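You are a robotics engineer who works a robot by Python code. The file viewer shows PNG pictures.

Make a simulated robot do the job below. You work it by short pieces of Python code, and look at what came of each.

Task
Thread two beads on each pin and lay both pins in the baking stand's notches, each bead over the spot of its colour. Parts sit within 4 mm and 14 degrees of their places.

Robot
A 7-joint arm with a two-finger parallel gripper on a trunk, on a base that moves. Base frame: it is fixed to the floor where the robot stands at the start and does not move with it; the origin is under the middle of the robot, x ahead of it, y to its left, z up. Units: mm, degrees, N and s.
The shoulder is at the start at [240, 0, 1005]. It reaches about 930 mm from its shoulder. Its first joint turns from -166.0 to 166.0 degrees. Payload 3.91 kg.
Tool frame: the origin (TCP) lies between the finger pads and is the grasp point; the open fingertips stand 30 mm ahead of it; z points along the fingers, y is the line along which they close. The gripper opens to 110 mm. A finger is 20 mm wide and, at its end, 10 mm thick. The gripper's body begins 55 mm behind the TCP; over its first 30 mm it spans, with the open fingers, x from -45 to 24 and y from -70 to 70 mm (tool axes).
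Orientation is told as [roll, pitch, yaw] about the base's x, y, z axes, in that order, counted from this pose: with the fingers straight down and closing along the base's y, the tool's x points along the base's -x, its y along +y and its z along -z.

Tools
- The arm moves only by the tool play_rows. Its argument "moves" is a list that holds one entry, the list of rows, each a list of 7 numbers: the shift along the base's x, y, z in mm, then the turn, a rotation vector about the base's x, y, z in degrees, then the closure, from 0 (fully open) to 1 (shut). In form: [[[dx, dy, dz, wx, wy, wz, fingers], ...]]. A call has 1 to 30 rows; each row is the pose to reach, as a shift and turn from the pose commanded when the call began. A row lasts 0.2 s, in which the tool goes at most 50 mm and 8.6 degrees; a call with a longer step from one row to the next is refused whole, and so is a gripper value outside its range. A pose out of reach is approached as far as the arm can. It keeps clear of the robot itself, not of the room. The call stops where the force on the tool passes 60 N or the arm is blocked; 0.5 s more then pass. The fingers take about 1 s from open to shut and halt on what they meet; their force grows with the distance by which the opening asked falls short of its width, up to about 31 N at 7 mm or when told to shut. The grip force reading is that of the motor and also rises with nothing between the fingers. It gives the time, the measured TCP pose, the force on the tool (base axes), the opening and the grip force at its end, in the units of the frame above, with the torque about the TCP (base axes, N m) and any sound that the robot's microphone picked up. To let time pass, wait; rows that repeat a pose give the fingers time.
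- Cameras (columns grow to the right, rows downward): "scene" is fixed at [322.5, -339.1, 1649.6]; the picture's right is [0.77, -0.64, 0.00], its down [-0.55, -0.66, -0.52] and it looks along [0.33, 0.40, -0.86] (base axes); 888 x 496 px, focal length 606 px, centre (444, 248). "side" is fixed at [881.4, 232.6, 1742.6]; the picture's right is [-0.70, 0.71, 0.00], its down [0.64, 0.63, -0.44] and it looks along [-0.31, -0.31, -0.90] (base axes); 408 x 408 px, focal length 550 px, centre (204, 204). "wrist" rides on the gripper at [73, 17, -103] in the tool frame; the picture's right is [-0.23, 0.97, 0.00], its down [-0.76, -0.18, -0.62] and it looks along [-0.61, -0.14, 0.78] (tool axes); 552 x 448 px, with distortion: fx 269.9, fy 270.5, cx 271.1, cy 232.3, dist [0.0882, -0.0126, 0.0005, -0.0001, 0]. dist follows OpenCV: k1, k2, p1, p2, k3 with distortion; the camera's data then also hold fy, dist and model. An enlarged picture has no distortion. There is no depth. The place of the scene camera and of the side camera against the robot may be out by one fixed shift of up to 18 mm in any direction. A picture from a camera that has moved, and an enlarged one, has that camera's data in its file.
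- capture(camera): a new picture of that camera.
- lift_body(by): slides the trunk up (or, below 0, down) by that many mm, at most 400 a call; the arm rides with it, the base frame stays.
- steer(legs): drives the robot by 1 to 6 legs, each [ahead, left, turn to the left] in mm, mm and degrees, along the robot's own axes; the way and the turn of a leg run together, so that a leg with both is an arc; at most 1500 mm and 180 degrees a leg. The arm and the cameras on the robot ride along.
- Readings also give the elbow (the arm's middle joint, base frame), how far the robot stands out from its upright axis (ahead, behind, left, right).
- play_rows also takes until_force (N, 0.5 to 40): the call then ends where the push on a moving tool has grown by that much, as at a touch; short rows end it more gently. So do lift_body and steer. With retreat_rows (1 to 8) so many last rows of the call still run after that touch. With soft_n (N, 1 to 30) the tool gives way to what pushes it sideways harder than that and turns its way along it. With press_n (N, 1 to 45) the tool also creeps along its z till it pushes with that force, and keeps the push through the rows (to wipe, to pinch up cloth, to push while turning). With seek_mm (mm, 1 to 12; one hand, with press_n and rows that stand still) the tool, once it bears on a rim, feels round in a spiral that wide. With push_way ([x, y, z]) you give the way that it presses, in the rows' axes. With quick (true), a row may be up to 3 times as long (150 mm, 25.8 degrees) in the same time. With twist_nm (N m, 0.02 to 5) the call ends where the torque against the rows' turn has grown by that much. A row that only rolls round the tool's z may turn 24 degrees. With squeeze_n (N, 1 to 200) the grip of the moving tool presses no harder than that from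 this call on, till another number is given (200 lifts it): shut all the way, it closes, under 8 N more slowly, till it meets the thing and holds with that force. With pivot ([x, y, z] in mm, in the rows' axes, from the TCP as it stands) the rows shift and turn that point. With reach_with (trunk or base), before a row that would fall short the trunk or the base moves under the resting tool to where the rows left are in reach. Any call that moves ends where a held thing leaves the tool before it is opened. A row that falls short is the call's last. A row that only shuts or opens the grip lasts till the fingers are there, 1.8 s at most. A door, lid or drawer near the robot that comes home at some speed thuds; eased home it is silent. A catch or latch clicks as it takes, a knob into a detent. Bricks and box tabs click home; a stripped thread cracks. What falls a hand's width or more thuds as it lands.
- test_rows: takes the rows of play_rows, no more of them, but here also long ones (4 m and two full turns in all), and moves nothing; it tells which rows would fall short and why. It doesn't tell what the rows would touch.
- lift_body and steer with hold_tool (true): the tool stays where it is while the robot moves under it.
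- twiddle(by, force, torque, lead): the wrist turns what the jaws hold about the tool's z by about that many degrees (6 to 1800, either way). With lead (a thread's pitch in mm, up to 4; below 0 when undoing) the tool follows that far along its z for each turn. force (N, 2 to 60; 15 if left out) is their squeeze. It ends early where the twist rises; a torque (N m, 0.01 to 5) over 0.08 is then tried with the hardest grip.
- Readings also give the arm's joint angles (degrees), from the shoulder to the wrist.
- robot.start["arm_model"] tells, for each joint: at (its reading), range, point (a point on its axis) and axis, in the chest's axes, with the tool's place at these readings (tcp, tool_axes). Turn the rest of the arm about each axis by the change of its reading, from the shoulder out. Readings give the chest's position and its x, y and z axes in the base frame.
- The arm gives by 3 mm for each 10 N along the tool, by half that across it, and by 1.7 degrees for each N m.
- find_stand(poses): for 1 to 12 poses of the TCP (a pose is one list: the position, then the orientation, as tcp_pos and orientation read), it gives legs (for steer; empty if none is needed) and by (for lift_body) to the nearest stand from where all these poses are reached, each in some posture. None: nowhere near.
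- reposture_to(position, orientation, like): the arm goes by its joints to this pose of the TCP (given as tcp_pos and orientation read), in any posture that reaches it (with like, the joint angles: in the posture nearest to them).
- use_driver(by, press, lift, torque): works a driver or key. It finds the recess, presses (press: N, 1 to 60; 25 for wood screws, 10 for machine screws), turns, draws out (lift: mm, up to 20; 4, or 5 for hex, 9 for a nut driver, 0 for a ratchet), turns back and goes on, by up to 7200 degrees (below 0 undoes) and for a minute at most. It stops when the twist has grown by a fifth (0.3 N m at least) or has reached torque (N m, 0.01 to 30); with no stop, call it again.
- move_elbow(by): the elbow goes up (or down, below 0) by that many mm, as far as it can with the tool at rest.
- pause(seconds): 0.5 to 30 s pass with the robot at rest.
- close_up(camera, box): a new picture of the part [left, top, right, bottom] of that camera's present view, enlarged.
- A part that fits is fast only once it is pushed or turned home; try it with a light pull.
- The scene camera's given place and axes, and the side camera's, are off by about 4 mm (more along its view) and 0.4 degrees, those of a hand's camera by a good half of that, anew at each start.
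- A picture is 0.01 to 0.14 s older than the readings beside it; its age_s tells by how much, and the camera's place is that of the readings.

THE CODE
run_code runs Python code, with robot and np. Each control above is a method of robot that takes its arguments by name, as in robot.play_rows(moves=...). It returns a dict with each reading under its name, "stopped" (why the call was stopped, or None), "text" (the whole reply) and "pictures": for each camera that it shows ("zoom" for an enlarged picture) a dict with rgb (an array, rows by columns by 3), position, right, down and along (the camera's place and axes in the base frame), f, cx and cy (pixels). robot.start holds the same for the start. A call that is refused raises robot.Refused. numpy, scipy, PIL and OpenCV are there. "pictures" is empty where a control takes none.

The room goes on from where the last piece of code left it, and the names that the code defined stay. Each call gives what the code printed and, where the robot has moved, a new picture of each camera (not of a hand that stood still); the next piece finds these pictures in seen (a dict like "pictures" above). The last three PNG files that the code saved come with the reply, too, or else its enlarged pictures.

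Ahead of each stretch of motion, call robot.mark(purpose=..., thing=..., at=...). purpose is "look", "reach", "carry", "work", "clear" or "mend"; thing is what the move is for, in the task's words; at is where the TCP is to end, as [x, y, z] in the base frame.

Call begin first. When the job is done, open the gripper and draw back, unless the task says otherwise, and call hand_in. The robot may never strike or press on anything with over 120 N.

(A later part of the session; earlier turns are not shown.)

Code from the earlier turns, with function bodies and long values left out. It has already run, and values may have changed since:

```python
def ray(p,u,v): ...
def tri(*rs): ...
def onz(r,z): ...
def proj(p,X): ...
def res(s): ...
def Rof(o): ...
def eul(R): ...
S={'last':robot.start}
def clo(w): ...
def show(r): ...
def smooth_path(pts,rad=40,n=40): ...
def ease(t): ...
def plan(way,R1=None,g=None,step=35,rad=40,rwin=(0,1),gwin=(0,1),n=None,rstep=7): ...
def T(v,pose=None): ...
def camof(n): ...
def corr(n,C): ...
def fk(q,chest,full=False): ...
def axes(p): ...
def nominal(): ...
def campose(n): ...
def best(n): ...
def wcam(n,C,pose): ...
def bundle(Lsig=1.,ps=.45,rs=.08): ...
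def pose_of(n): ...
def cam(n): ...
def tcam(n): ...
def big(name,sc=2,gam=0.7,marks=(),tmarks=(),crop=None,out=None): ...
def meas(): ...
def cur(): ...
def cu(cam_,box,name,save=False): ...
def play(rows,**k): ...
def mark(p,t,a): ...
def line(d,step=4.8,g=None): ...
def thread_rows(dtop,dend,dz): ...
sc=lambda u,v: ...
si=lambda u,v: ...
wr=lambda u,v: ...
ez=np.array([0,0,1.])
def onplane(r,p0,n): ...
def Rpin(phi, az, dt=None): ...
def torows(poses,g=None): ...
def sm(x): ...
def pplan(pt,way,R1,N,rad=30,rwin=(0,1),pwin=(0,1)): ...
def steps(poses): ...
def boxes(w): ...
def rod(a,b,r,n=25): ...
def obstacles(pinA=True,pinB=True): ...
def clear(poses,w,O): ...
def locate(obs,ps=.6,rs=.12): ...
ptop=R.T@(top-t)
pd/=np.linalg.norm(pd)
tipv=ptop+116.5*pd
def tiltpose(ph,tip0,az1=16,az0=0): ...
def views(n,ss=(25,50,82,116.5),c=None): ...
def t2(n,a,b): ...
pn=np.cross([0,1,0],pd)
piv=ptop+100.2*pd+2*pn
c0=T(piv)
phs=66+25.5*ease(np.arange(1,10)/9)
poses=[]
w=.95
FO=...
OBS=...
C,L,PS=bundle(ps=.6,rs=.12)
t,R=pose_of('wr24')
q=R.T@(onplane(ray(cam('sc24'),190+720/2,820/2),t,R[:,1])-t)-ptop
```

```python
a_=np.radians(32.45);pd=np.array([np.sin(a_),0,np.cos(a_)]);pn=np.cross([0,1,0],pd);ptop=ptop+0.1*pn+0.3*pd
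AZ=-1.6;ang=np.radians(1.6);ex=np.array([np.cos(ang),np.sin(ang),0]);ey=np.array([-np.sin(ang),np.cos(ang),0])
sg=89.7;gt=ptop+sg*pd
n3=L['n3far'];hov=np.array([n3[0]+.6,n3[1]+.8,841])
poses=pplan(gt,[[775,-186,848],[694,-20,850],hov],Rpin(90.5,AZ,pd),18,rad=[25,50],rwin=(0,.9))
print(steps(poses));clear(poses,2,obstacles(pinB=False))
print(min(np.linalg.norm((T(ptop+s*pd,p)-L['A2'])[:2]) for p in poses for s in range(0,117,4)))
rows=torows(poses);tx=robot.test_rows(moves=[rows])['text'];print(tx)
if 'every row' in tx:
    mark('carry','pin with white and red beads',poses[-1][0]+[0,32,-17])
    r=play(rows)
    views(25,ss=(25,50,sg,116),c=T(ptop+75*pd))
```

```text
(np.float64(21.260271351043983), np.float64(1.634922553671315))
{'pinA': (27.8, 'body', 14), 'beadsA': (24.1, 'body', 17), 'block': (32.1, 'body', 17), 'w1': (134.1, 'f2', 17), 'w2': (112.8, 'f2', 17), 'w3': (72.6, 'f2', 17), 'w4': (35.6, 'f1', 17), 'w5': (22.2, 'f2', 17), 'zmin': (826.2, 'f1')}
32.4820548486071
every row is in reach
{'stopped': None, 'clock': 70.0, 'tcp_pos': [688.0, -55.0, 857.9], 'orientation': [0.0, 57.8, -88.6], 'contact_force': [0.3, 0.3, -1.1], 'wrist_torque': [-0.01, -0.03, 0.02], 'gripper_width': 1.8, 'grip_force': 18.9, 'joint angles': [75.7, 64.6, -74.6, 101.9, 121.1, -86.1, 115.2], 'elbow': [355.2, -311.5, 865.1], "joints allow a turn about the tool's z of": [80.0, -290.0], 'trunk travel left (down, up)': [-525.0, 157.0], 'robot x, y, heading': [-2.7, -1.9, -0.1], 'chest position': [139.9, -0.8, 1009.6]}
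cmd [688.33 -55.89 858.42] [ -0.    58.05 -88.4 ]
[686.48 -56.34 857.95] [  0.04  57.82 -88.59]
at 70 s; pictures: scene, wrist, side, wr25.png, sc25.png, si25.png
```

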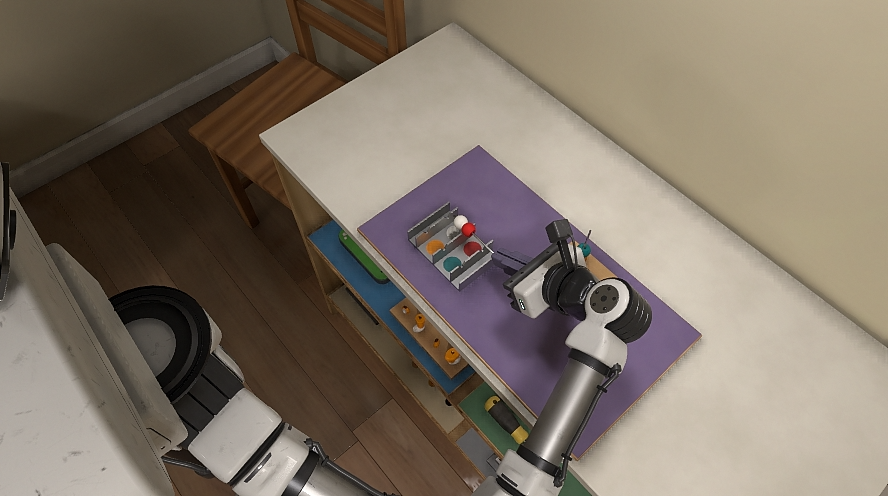

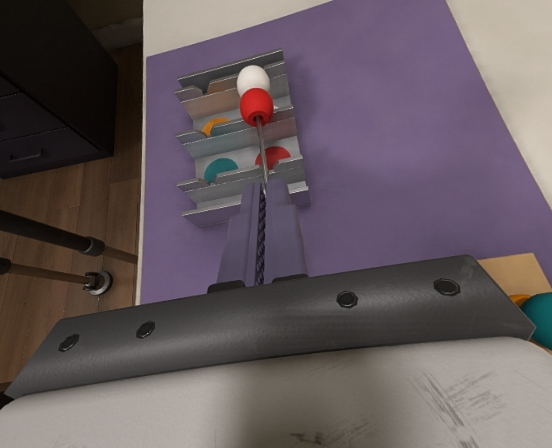

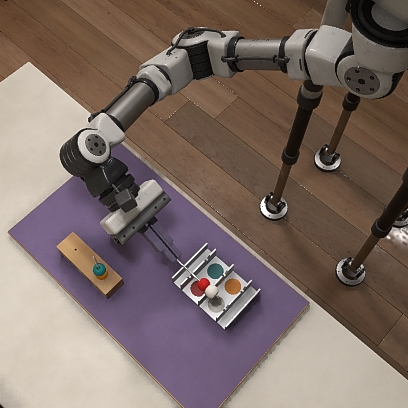

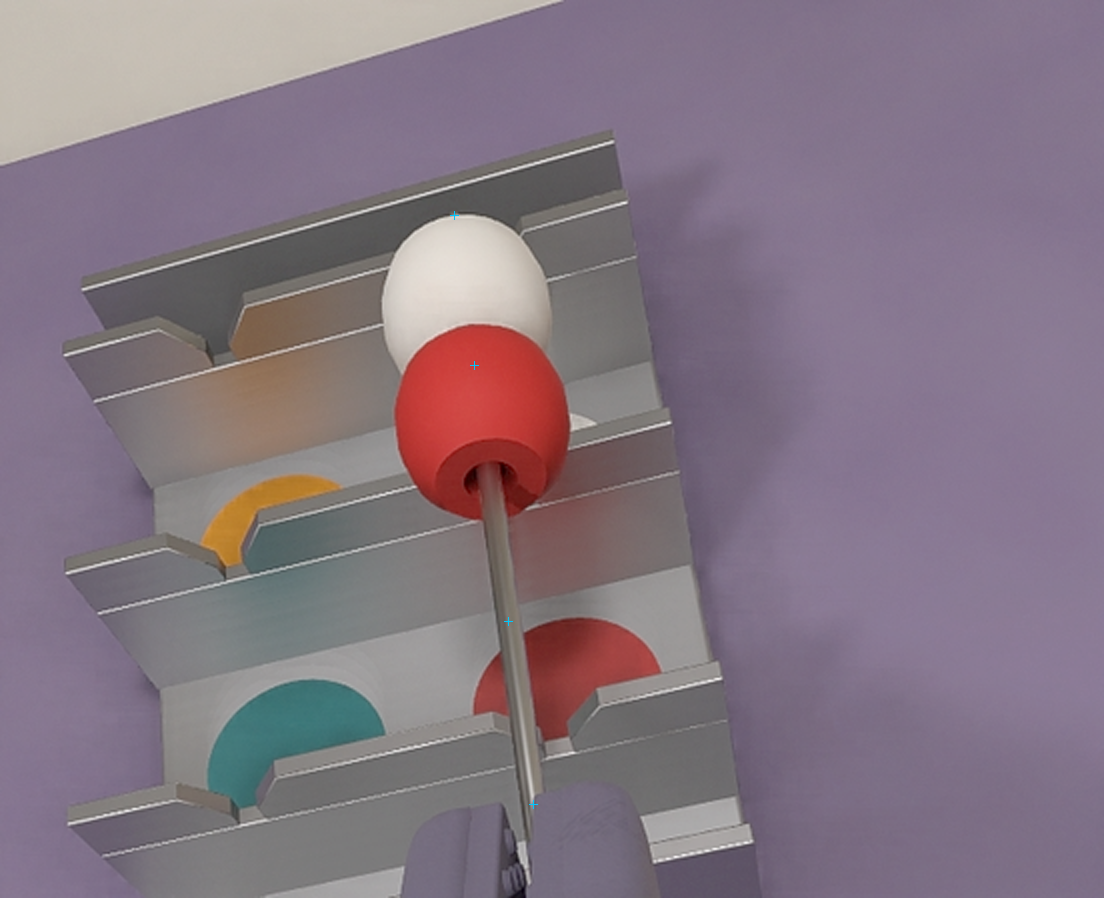

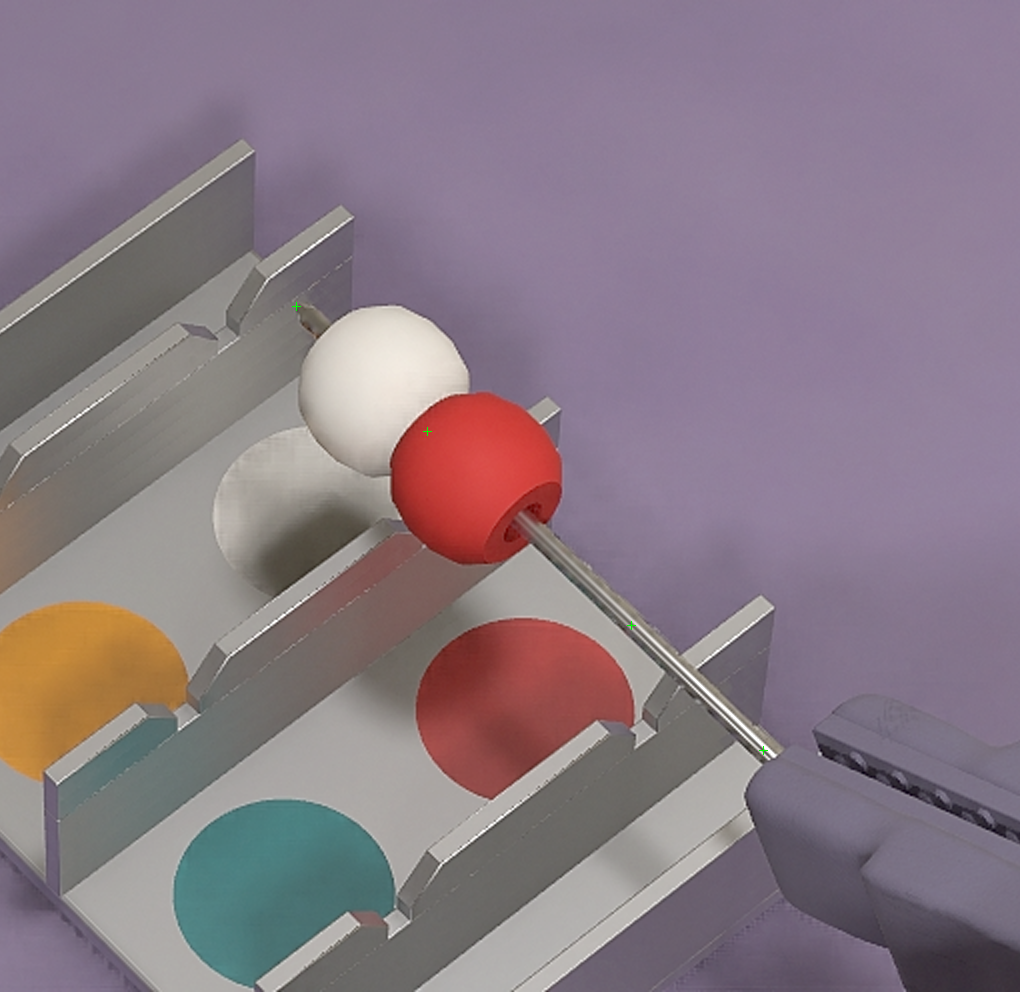

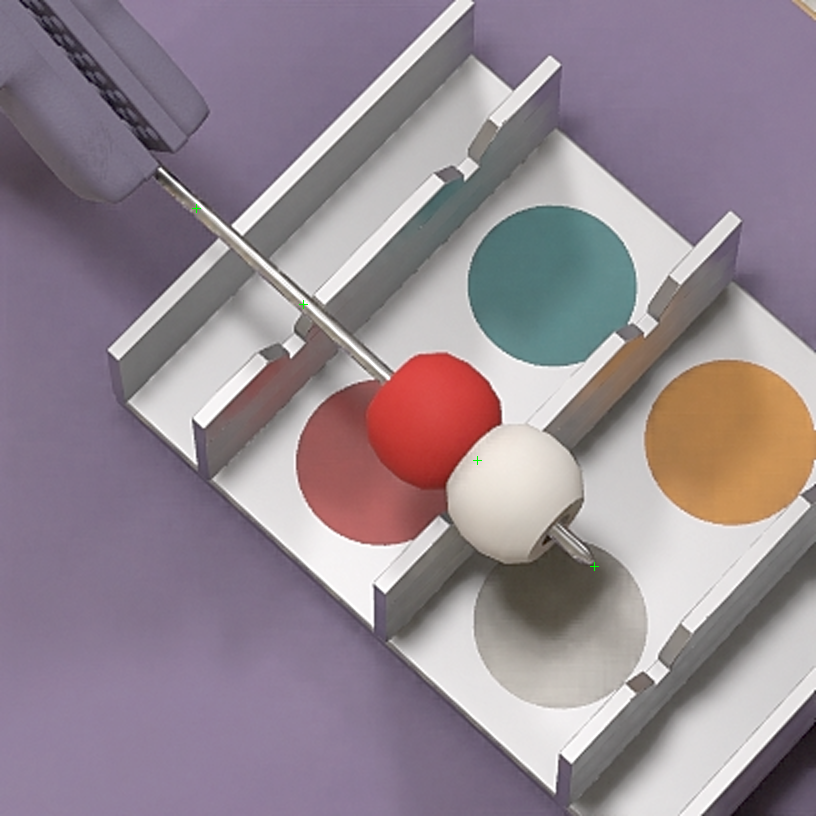

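```python
OBS+=[('wr25','w1a',83/2,284/2,1.5),('wr25','w1b',614/2,134/2,1.5),('wr25','w2a',64/2,348/2,1.5),('wr25','w2b',626/2,195/2,1.5),('wr25','w3a',66/2,566/2,1.5),('wr25','w3b',670/2,415/2,1.5),('wr25','w4a',69/2,817/2,1.5),('wr25','w4b',720/2,670/2,1.5),('wr25','w5b',752/2,831/2,1.5),
('wr25','n3near',235/2,571/2,1.3),('wr25','n4near',250/2,814/2,1.3),('wr25','n2near',224/2,358/2,1.3),('wr25','n4far',558/2,746/2,1.3)]
FO+=[('sc25',(1,w),190+813/2,729/2,1.5)]
C,L,PS=bundle(ps=.6,rs=.12)
ROW='far'
def st(X): q=X-L['n3'+ROW];return np.array([q@ex,q@ey,q[2]])
pose=pose_of('wr25');t,R=pose
for k,a,b in(('tip',(300,306),(592,562)),('white',(384,391),(515,493)),('red',(476,478),(434,421))):
    X,e=t2(25,a,b);q=R.T@(X-t)-ptop;print(k,st(X),e,'s',q@pd,'n',q@pn,'y',q[1])
for s in(0,sg,116): print(s,st(T(ptop+s*pd,pose)))
print('K',st(T([-10,0,30],pose)),st(T([10,0,30],pose)))
for k in sorted(L):
    if k[0] in 'nsw' and k!='white': print(k,st(L[k]))
```

```text
cost 39.90536637084052 462 max 1.9809012800176518
{'sh': array([ 3.44, -1.5 , -5.24]), 'sc': array([-1.79, -1.09, -1.22,  0.01,  0.01,  0.04]), 'si': array([ 2.1 ,  0.96,  0.75,  0.16, -0.07, -0.08]), 'wr': array([ 3.57,  2.35, -1.7 , -0.12,  0.25,  0.07]), 'L': np.float64(29.429019655633663), 'hw': np.float64(9.71175176405673), 'dw': np.float64(0.8213893144540295)}
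[ 518.9  418.2 1041.8] [ 518.41  418.89 1042.1 ] [-0.04  0.07 -0.1 ]
[ 662.5 -185.6  823.1] [ 663.1  -185.2   824.12] [ 0.16 -0.16  0.09]
[ 672.9 -281.4  823.4] [ 671.69 -281.6   822.81] [ 0.18 -0.22  0.04]
[688.  -55.  857.9] [686.54 -56.86 858.26] [ -0.1   57.85 -88.77]
[ 707.4 -224.2  823. ] [ 706.75 -224.7   823.17] [ 0.03 -0.11  0.09]
[ 762.9 -296.5  848.4] [ 761.25 -297.36  848.36] [  -0.12   59.84 -106.29]
[ 766.6 -281.3  890.8] [ 765.36 -280.95  890.38] [  -0.18   34.67 -106.23]
[779.  117.7 886.1] [779.07 118.06 886.06] [ 0.07 -0.21  0.1 ]
[780.9 117.1 824.4] [780.71 116.48 823.54] [ 0.13 -0.13  0.08]
[ 789.6 -107.4  955.1] [ 787.57 -107.4   954.88] [-0.18  0.09  0.1 ]
[ 791.6 -106.1  956.8] [ 790.8  -106.3   956.65] [-0.2   0.12  0.1 ]
[ 792.5 -177.7  959.8] [ 791.77 -177.81  959.63] [-0.01 -0.11  0.08]
[ 793.3 -159.6  917. ] [ 792.76 -159.27  917.17] [  0.36 -32.11 -90.33]
[ 793.5 -178.3  871. ] [ 793.16 -177.88  870.8 ] [-0.   -0.07  0.09]
[ 795.  -159.   916.3] [ 794.35 -159.71  916.69] [  0.38 -32.07 -90.38]
tip [-0.74 26.   26.48] [0.04, 0.04] s 115.97446832270998 n 0.4253653533667366 y -0.10166176059936004
white [-0.99  8.77 25.74] [0.05, 0.05] s 98.73795342000089 n -0.22478026482200222 y -0.26300663916311
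red [-0.98 -9.42 25.64] [0.08, 0.08] s 80.54786522322243 n -0.22772146130291934 y -0.1603631242581813
0 [ -1.22 -89.97  25.44]
89.7 [-0.77 -0.27 25.92]
116 [-0.64 26.03 26.06]
K [ -1.18 -80.55  19.26] [ -1.11 -69.91  36.19]
n2far [-0.09 42.34  0.62]
n2near [-44.26  42.18  -0.  ]
n3far [0. 0. 0.]
n3near [-44.27  -0.01   0.1 ]
n4far [ -0.12 -41.96   0.12]
n4near [-44.22 -41.96   0.1 ]
s_or [-44.15  21.25 -20.3 ]
s_red [ -0.08 -20.89 -20.64]
s_teal [-44.17 -20.73 -20.8 ]
s_wh [ -0.08  21.29 -20.23]
w1a [-66.65  62.5    3.2 ]
w1b [22.95 62.66  2.8 ]
w2a [-66.61  42.21   9.44]
w2b [22.88 42.13  8.81]
w3a [-66.76   0.17   9.42]
w3b [22.79  0.04  8.98]
w4a [-66.78 -41.93   9.45]
w4b [ 22.65 -42.06   8.9 ]
w5a [-67.11 -62.57   3.18]
w5b [ 22.74 -62.21   2.96]
at 70 s; pictures: none, as the robot has not moved
```

```python
def setoff(pose):
    S['oR']=S['cR']@pose[1].T; S['op']=T(ptop+58*pd)-T(ptop+58*pd,pose)
def spose(disp,zmid,tilt,cmd=True):
    # pin centre 'disp' past the middle wall, axis 'zmid' over the notch floor at that wall
    R=Rpin(90-tilt,AZ,pd);c=L['n3'+ROW]+disp*ey+(zmid-disp*np.tan(np.radians(tilt)))*ez
    if cmd: R=S['oR']@R;c=c+S['op']
    return c-R@(ptop+58*pd),R
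setoff(pose);print(S['op'])
d0=58-89.65
keys=[(d0,26-9.3*e,-0.3+4.8*e) for e in ease(np.arange(1,6)/5)]+[(d0+1.5,16.3,4.5),(d0+4,15.3,4.5),(d0+7,14.6,4.5),(d0+10,14.6,4.5)]
poses=[spose(*k) for k in keys];print(steps(poses));clear([spose(*k,False) for k in keys],2,obstacles(pinB=False))
mark('work','white and red beads: part them on the middle wall',spose(10.8,14.6,4.5)[0])
r=play(torows(poses),until_force=3)
views(26,ss=(25,50,sg,116),c=L['n3far']+[0,0,10])
```

```text
[1.46 1.02 0.4 ]
(np.float64(3.142656964509097), np.float64(1.4832815729997597))
{'pinA': (29.7, 'body', 0), 'beadsA': (22.2, 'body', 8), 'block': (32.8, 'body', 0), 'w1': (122.5, 'f1', 8), 'w2': (101.3, 'f2', 8), 'w3': (60.6, 'f2', 8), 'w4': (24.1, 'f1', 8), 'w5': (12.2, 'f2', 8), 'zmin': (828.5, 'f1')}
{'stopped': None, 'clock': 72.2, 'tcp_pos': [689.4, -43.7, 856.5], 'orientation': [-0.4, 53.3, -88.3], 'contact_force': [-0.8, -0.1, 0.2], 'wrist_torque': [-0.03, 0.05, 0.0], 'gripper_width': 1.8, 'grip_force': 19.2, 'joint angles': [74.4, 67.2, -76.0, 103.5, 118.7, -84.8, 117.2], 'elbow': [364.4, -315.4, 877.8], "joints allow a turn about the tool's z of": [80.0, -290.0], 'trunk travel left (down, up)': [-525.0, 157.0], 'robot x, y, heading': [-2.7, -1.9, -0.1], 'chest position': [139.9, -0.8, 1009.3]}
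cmd [689.24 -43.81 854.67] [  0.09  53.25 -88.04]
[688.85 -43.42 855.35] [ -0.36  53.35 -88.38]
at 72 s; pictures: scene, wrist, side, wr26.png, sc26.png, si26.png
```

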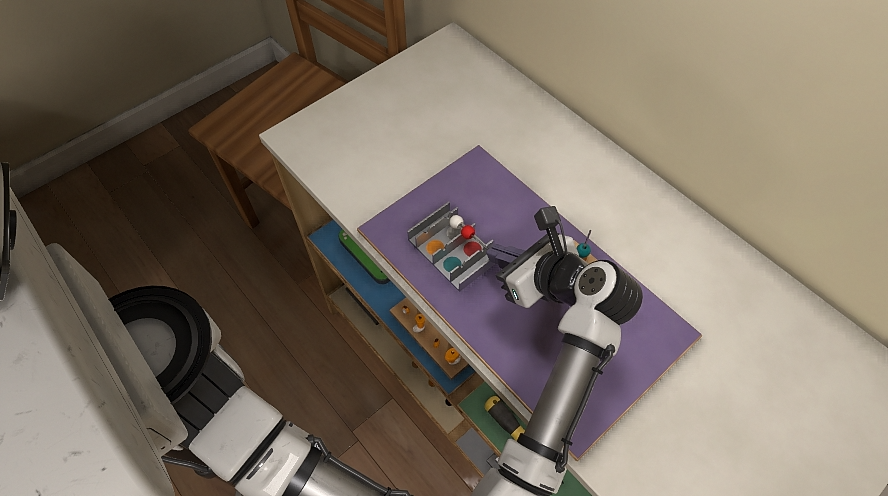

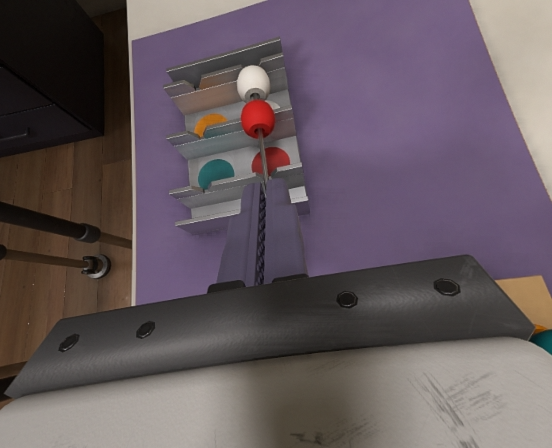

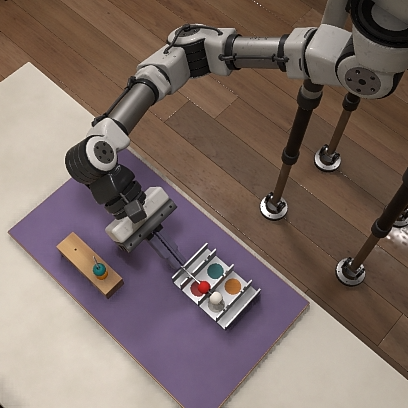

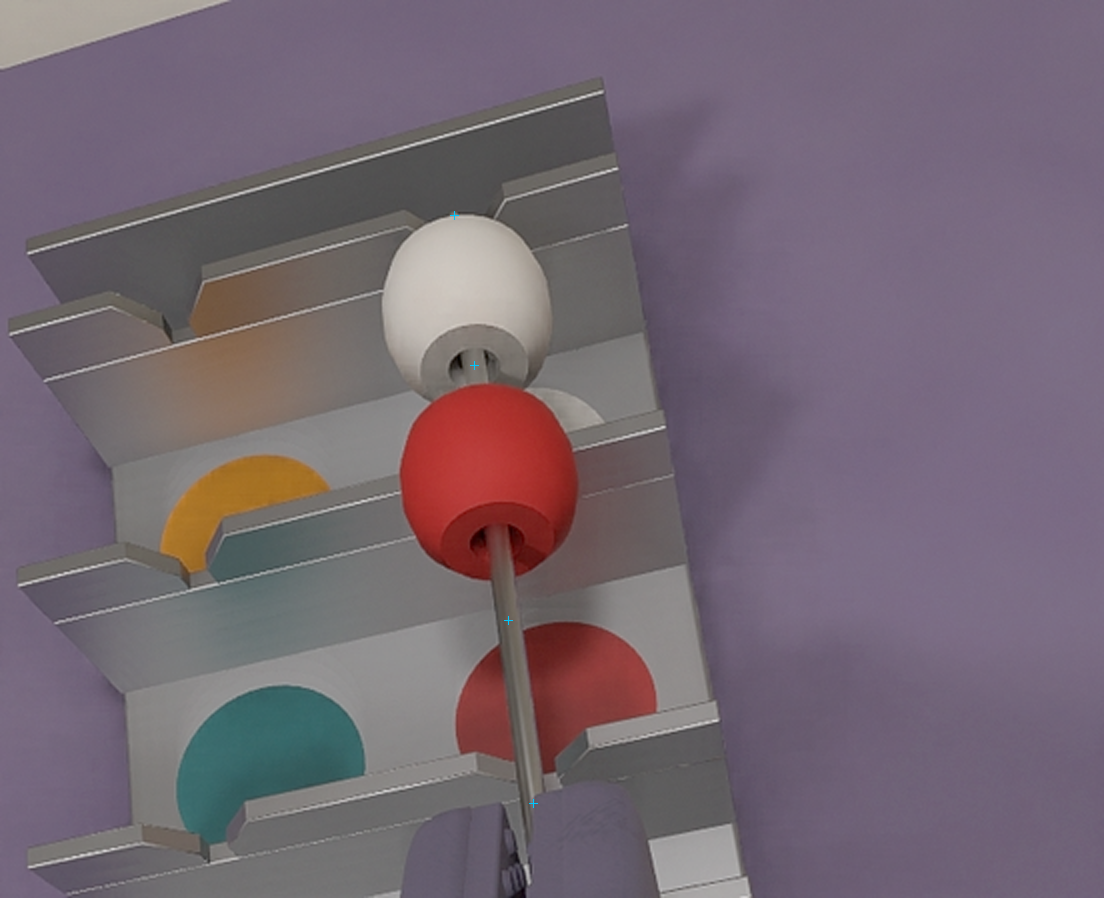

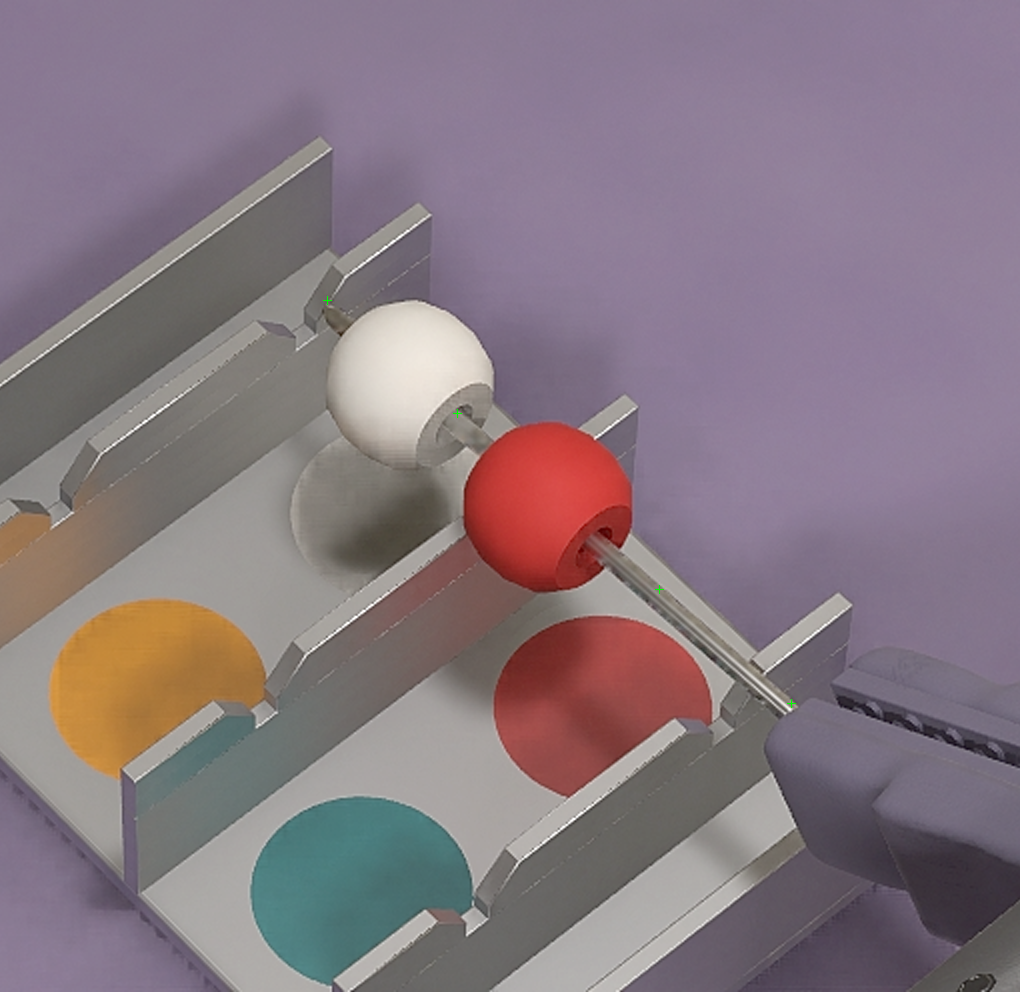

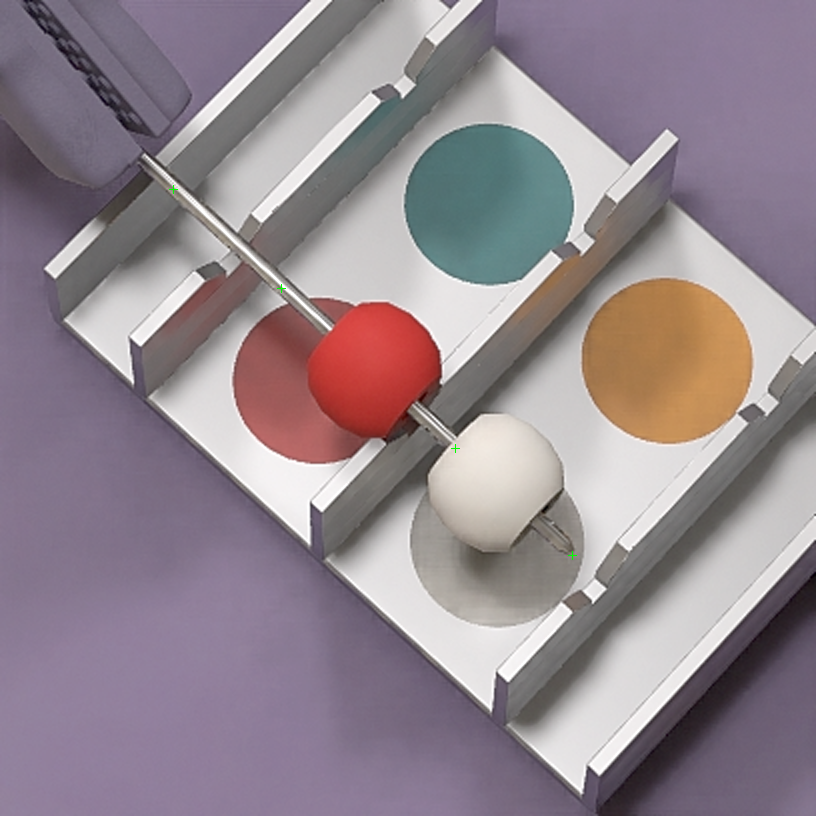

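```python
def report(n,pose,items):
    t,R=pose
    for k,a,b in items:
        X,e=t2(n,a,b);q=R.T@(X-t)-ptop;print(k,st(X),e,'s %.1f n %.1f y %.1f'%(q@pd,q@pn,q[1]))
    for s in(0,58,116): print(s,st(T(ptop+s*pd,pose)))
    print('K',st(T([-10,0,30],pose)),st(T([10,0,30],pose)))
pose=locate([('wr26',k,u/2,v/2,1.5) for k,u,v in(('w1a',27,247),('w1b',603,84),('w2a',9,326),('w2b',617,160),('w3a',19,576),('w3b',665,418),('w4a',29,857),('w4b',717,711),('n3near',200,577),('n4near',222,852))])
report(26,pose,(('tip',(327,305),(571,550)),('white',(411,384),(496,483)),('red',(548,507),(375,370))))
```

```text
located [688.31 -44.13 854.66] [ -0.44  53.27 -88.5 ] cost 3.4
tip [ 0.11 36.85 13.29] [0.09, 0.09] s 115.9 n 0.9 y -0.1
white [ 0.18 19.95 13.03] [0.03, 0.03] s 99.1 n -0.6 y -0.1
red [ 0.01 -7.65 14.88] [0.01, 0.01] s 71.4 n -0.9 y -0.4
0 [  0.74 -78.79  21.05]
58 [  0.46 -20.95  16.73]
116 [ 0.19 36.88 12.4 ]
K [  0.67 -69.9   14.13] [  0.69 -57.93  30.16]
at 72 s; pictures: none, as the robot has not moved
```

```python
setoff(pose);print(S['op'])
keys=[(-20.95+31.75*e,15.1-1.1*min(1,e*1.3),4.3+1.7*min(1,e*1.3)) for e in [.12,.26,.4,.54,.68,.82,.93,1]]
poses=[spose(*k) for k in keys];print(steps(poses));clear([spose(*k,False) for k in keys],2,obstacles(pinB=False))
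r=play(torows(poses),until_force=3)
views(27,ss=(25,50,116),c=L['n3far']+[0,8,10])
```

```text
[ 1.02  0.31 -0.02]
(np.float64(4.588036468648201), np.float64(0.4617589900846232))
{'pinA': (29.7, 'body', 0), 'beadsA': (21.9, 'body', 0), 'block': (34.4, 'body', 0), 'w1': (90.1, 'f2', 7), 'w2': (68.7, 'f1', 7), 'w3': (30.0, 'f1', 7), 'w4': (2.2, 'f2', 6), 'w5': (10.0, 'f1', 1), 'zmin': (826.3, 'f1')}
{'stopped': None, 'clock': 74.4, 'tcp_pos': [686.8, -12.7, 853.5], 'orientation': [0.3, 51.6, -88.3], 'contact_force': [0.7, -0.6, -0.6], 'wrist_torque': [0.0, -0.03, -0.01], 'gripper_width': 1.8, 'grip_force': 19.4, 'joint angles': [72.8, 67.2, -76.8, 107.3, 115.7, -81.5, 121.4], 'elbow': [371.4, -311.5, 878.8], "joints allow a turn about the tool's z of": [80.0, -300.0], 'trunk travel left (down, up)': [-525.0, 157.0], 'robot x, y, heading': [-2.7, -1.9, -0.1], 'chest position': [139.9, -0.8, 1009.3]}
cmd [687.45 -11.36 852.81] [  0.5   51.52 -87.97]
[685.58 -12.73 852.81] [  0.37  51.53 -88.3 ]
at 74 s; pictures: scene, wrist, side, wr27.png, sc27.png, si27.png
```

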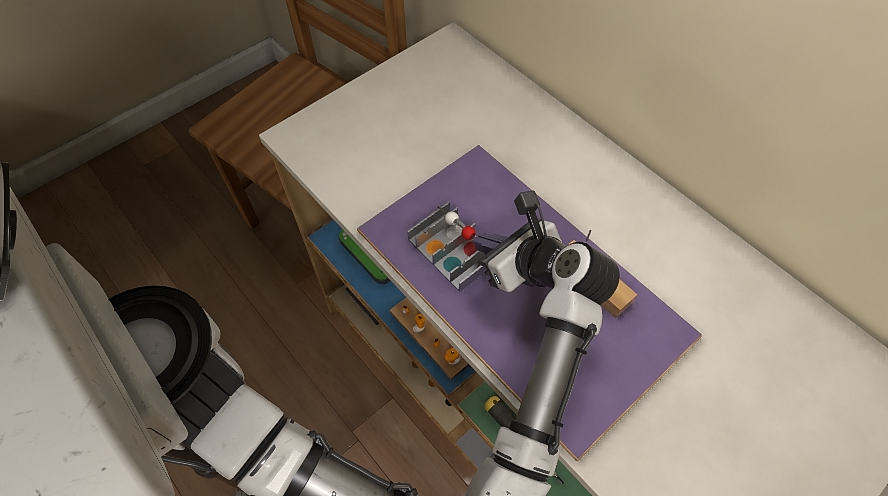

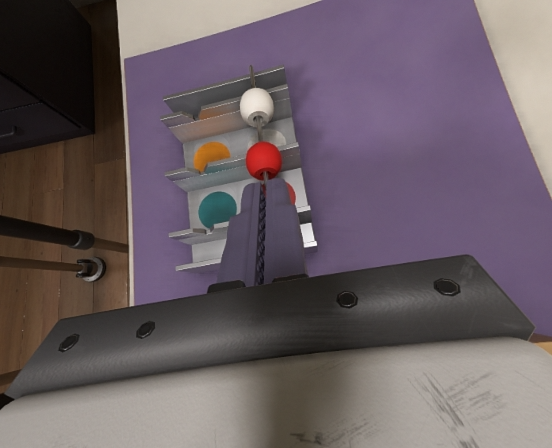

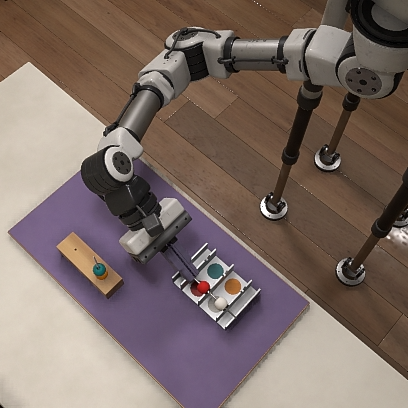

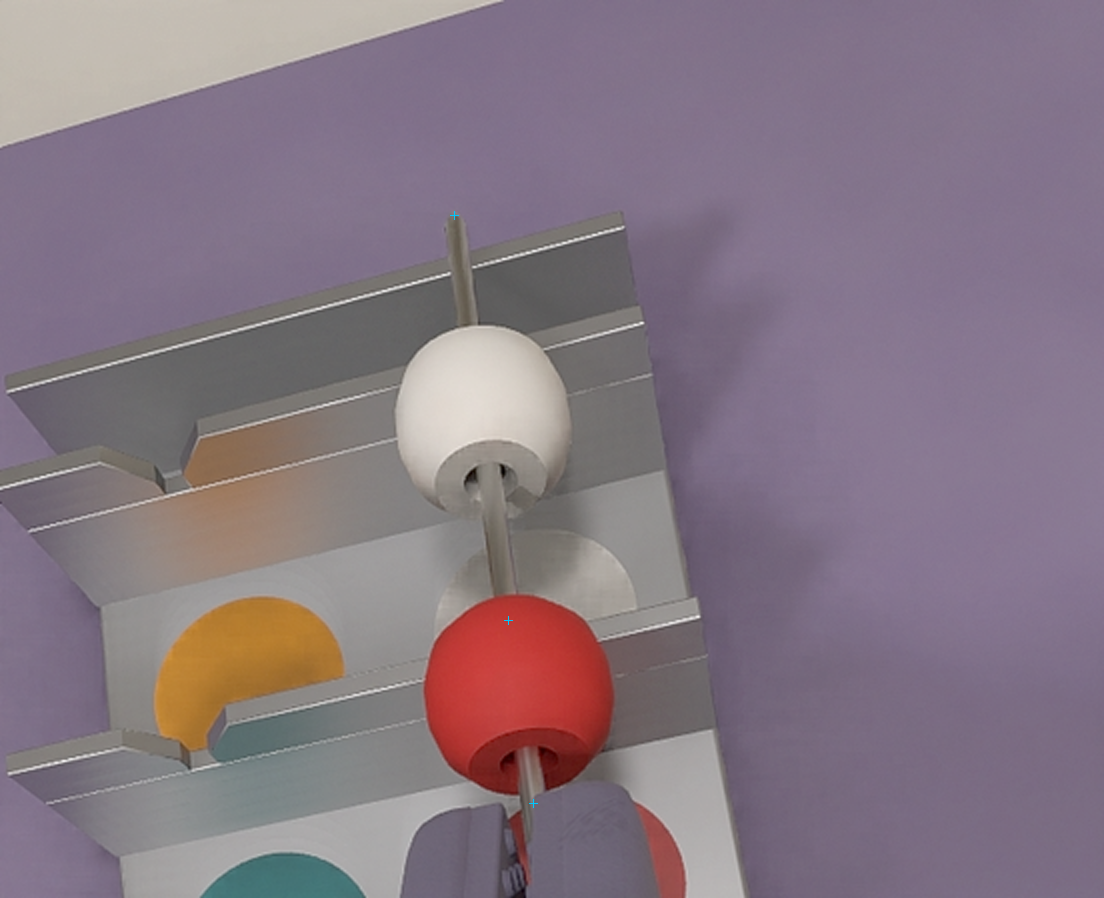

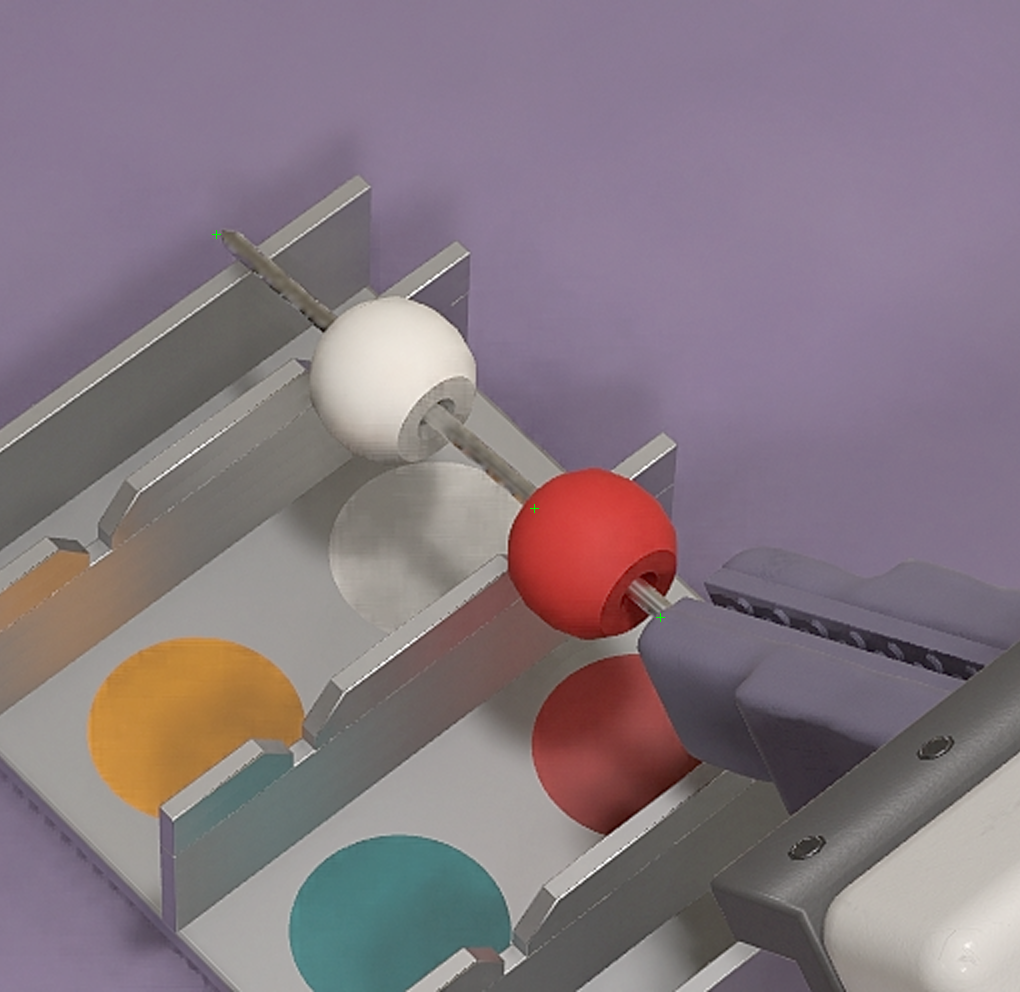

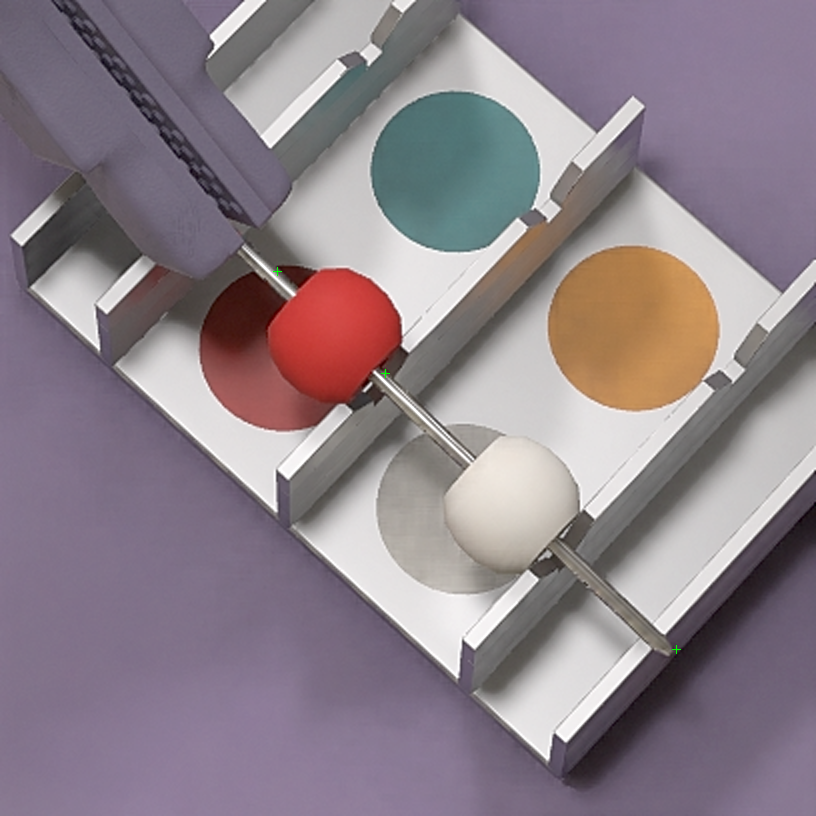

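```python
pose=locate([('wr27',k,u/2,v/2,1.5) for k,u,v in(('w1a',7,383),('w1b',624,218),('w2b',642,314),('w3a',8,762),('w3b',698,607),('n3near',204,759),('n2near',175,481))])
report(27,pose,(('tip',(222,232),(670,653)),('white',(393,380),(512,504)),('red',(593,554),(335,335))))
```

```text
located [686.54 -13.1  852.5 ] [  0.41  51.48 -88.34] cost 2.8
tip [ 0.59 67.16  6.56] [0.16, 0.16] s 116.1 n 0.2 y -0.1
white [ 0.52 31.65  9.78] [0.03, 0.03] s 80.5 n -0.3 y 0.0
red [ 0.19 -8.88 13.96] [0.01, 0.01] s 39.7 n -0.5 y -0.1
0 [  0.09 -48.33  18.62]
58 [ 0.38  9.35 12.49]
116 [ 0.66 67.02  6.36]
K [  0.16 -39.65  11.43] [  0.15 -27.19  27.08]
at 74 s; pictures: none, as the robot has not moved
```

```python
setoff(pose);print(S['op'])
keys=[(10.8,13.6,6.0),(8,13.6,5.8),(4,13.6,5.5),(0.5,13.0,5.2),(-0.7,11.5,4.9),(-0.7,9.5,4.7),(-0.7,8.0,4.5)]
poses=[spose(*k) for k in keys];print(steps(poses));clear([spose(*k,False) for k in keys],2,obstacles(pinB=False))
mark('carry','pin with white and red beads',spose(-1,5.5,4.3)[0])
r=play(torows(poses),until_force=3)
views(28,ss=(25,50,116),c=L['n3far']+[0,0,5])
```

```text
[0.6  1.75 0.36]
(np.float64(4.131208255319811), np.float64(0.36663244739376877))
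{'pinA': (29.8, 'body', 3), 'beadsA': (22.3, 'body', 6), 'block': (26.8, 'body', 6), 'w1': (90.0, 'f2', 0), 'w2': (68.6, 'f1', 0), 'w3': (29.8, 'f1', 0), 'w4': (1.8, 'f1', 1), 'w5': (8.2, 'f1', 6), 'zmin': (820.2, 'f1')}
{'stopped': None, 'clock': 76.2, 'tcp_pos': [687.9, -22.4, 846.3], 'orientation': [0.1, 52.8, -88.1], 'contact_force': [0.0, 0.1, 0.0], 'wrist_torque': [-0.01, 0.01, 0.01], 'gripper_width': 1.8, 'grip_force': 19.7, 'joint angles': [73.4, 66.1, -76.8, 105.7, 116.4, -82.8, 119.2], 'elbow': [365.3, -307.7, 873.1], "joints allow a turn about the tool's z of": [80.0, -290.0], 'trunk travel left (down, up)': [-525.0, 157.0], 'robot x, y, heading': [-2.7, -1.9, -0.1], 'chest position': [139.9, -0.8, 1009.3]}
cmd [687.79 -22.07 846.56] [  0.1   53.09 -88.03]
[687.17 -22.69 846.52] [  0.04  52.73 -88.18]
at 76 s; pictures: scene, wrist, side, wr28.png, sc28.png, si28.png
```

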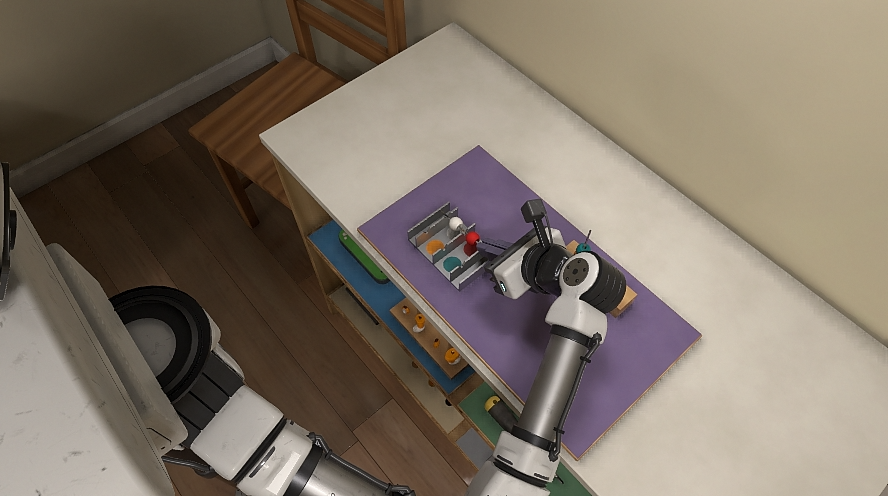

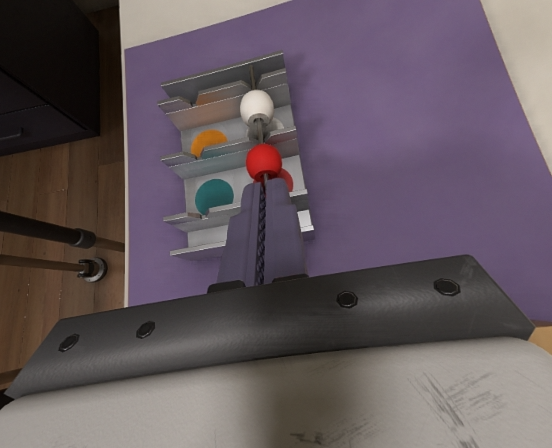

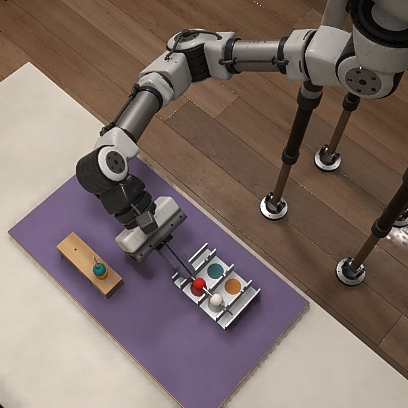

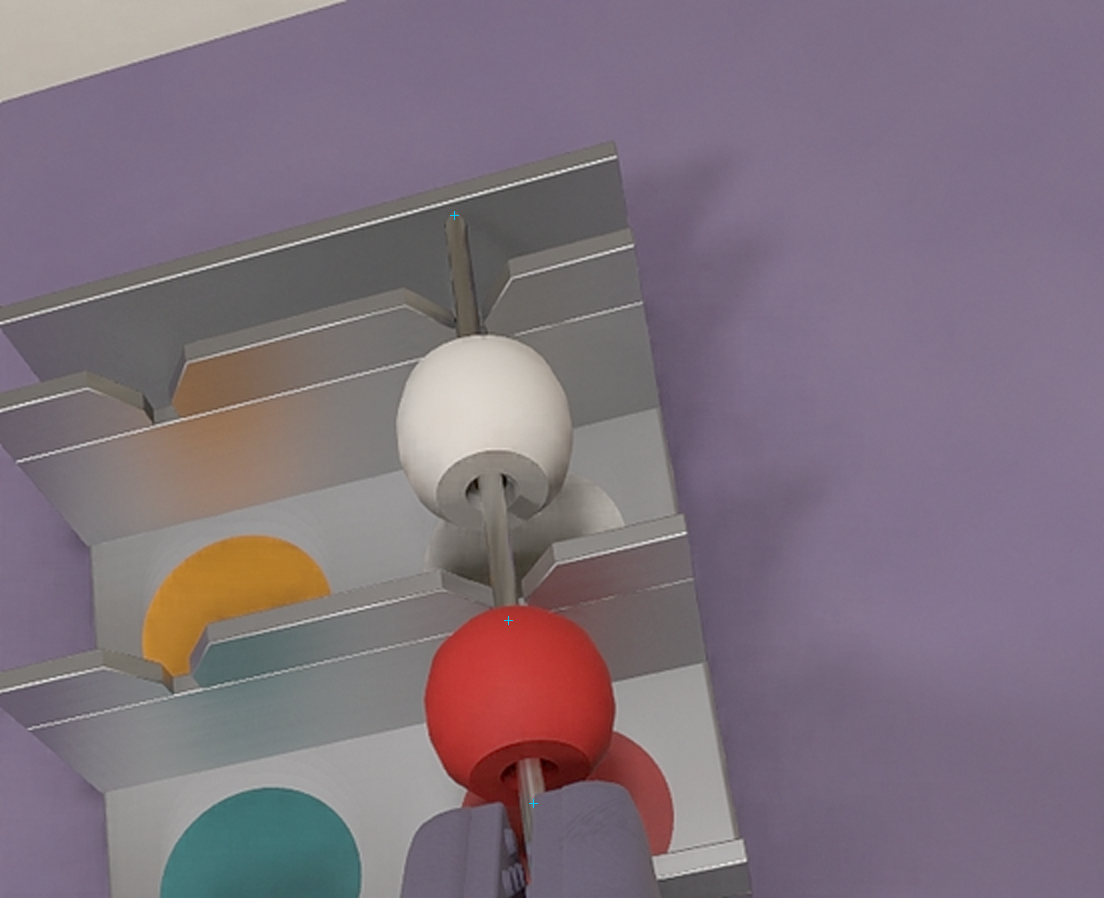

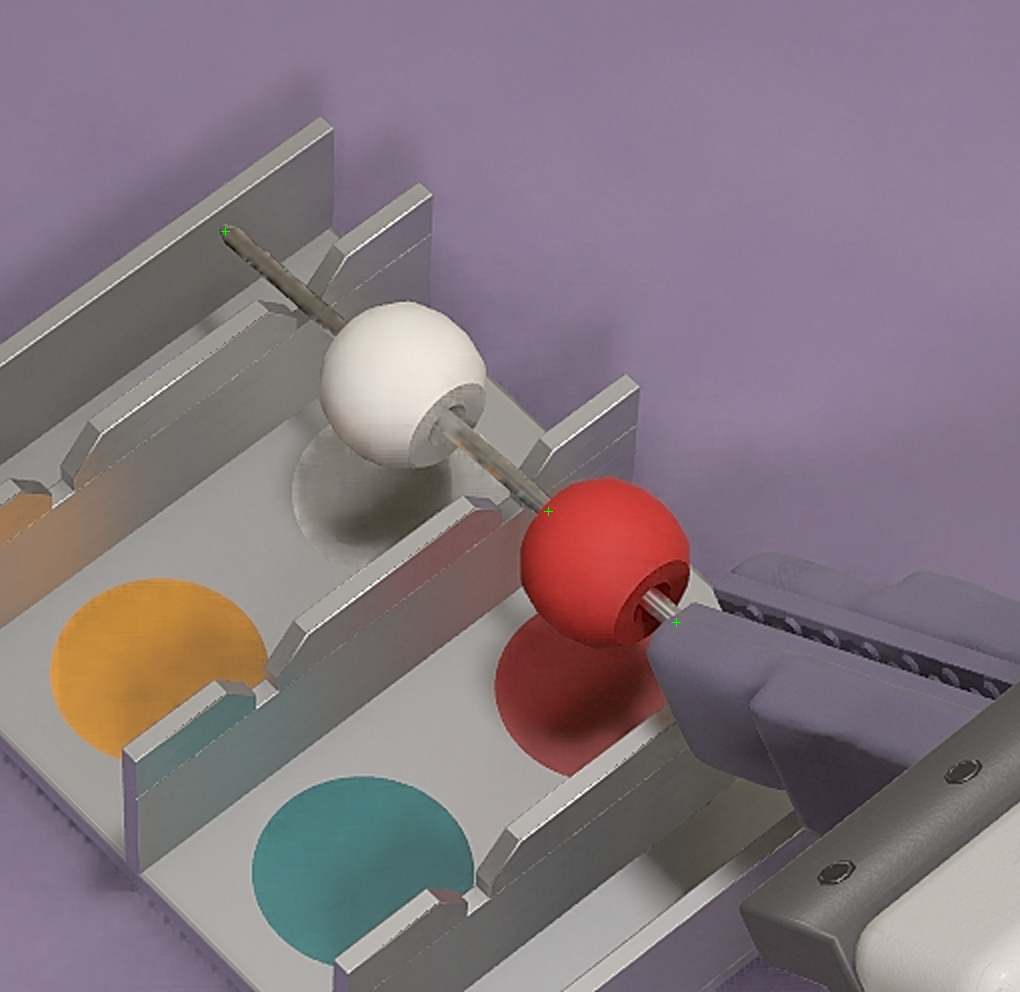

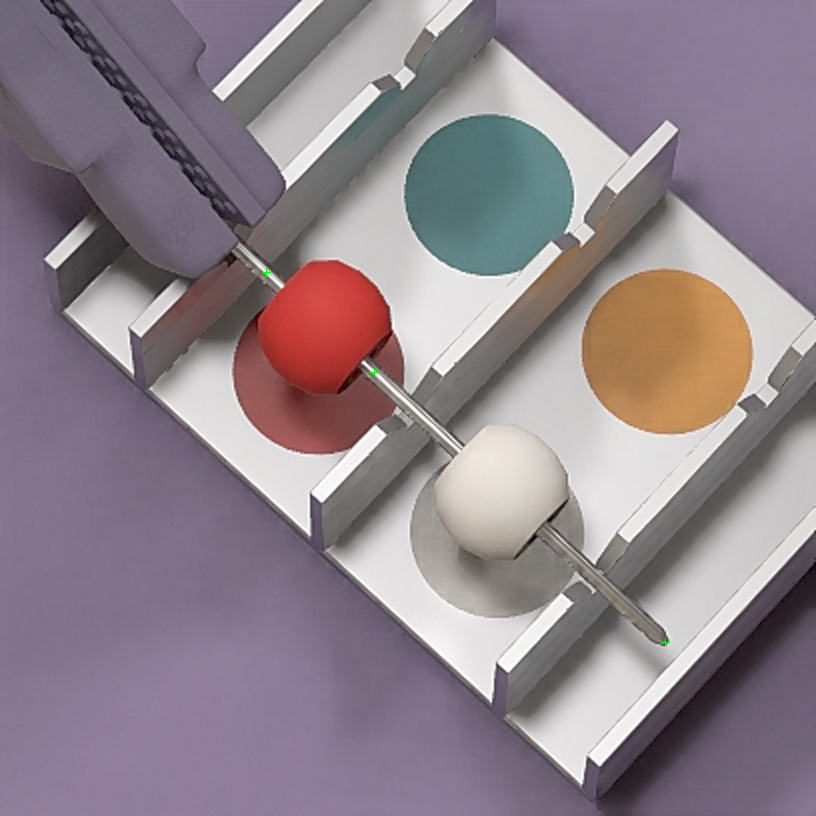

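```python
pose=locate([('wr28',k,u/2,v/2,1.5) for k,u,v in(('w1b',616,148),('w2b',632,236),('w3b',685,523),('w4b',744,851),('n3near',186,684),('n2near',165,413))])
report(28,pose,(('tip',(224,228),(666,642)),('white',(403,385),(501,492)),('red',(605,563),(325,327))))
clear([pose],2,obstacles(pinB=False))
```

```text
located [687.29 -22.35 846.79] [  0.01  52.74 -88.23] cost 0.6
tip [-0.07 58.31  3.59] [0.08, 0.08] s 115.9 n 0.2 y -0.2
white [ 0.22 21.5   5.96] [0.1, 0.1] s 79.0 n -0.5 y 0.0
red [  0.09 -19.     9.25] [0.07, 0.07] s 38.4 n -0.6 y -0.2
0 [  0.43 -57.17  13.1 ]
58 [0.26 0.63 8.24]
116 [ 0.1  58.42  3.38]
K [  0.4  -48.33   6.1 ] [  0.37 -36.23  22.02]
{'pinA': (29.2, 'body', 0), 'beadsA': (22.1, 'body', 0), 'block': (27.4, 'body', 0), 'w1': (99.1, 'f2', 0), 'w2': (77.8, 'f1', 0), 'w3': (36.8, 'f1', 0), 'w4': (1.6, 'f1', 0), 'w5': (9.4, 'f1', 0), 'zmin': (820.7, 'f1')}
at 76 s; pictures: none, as the robot has not moved
```

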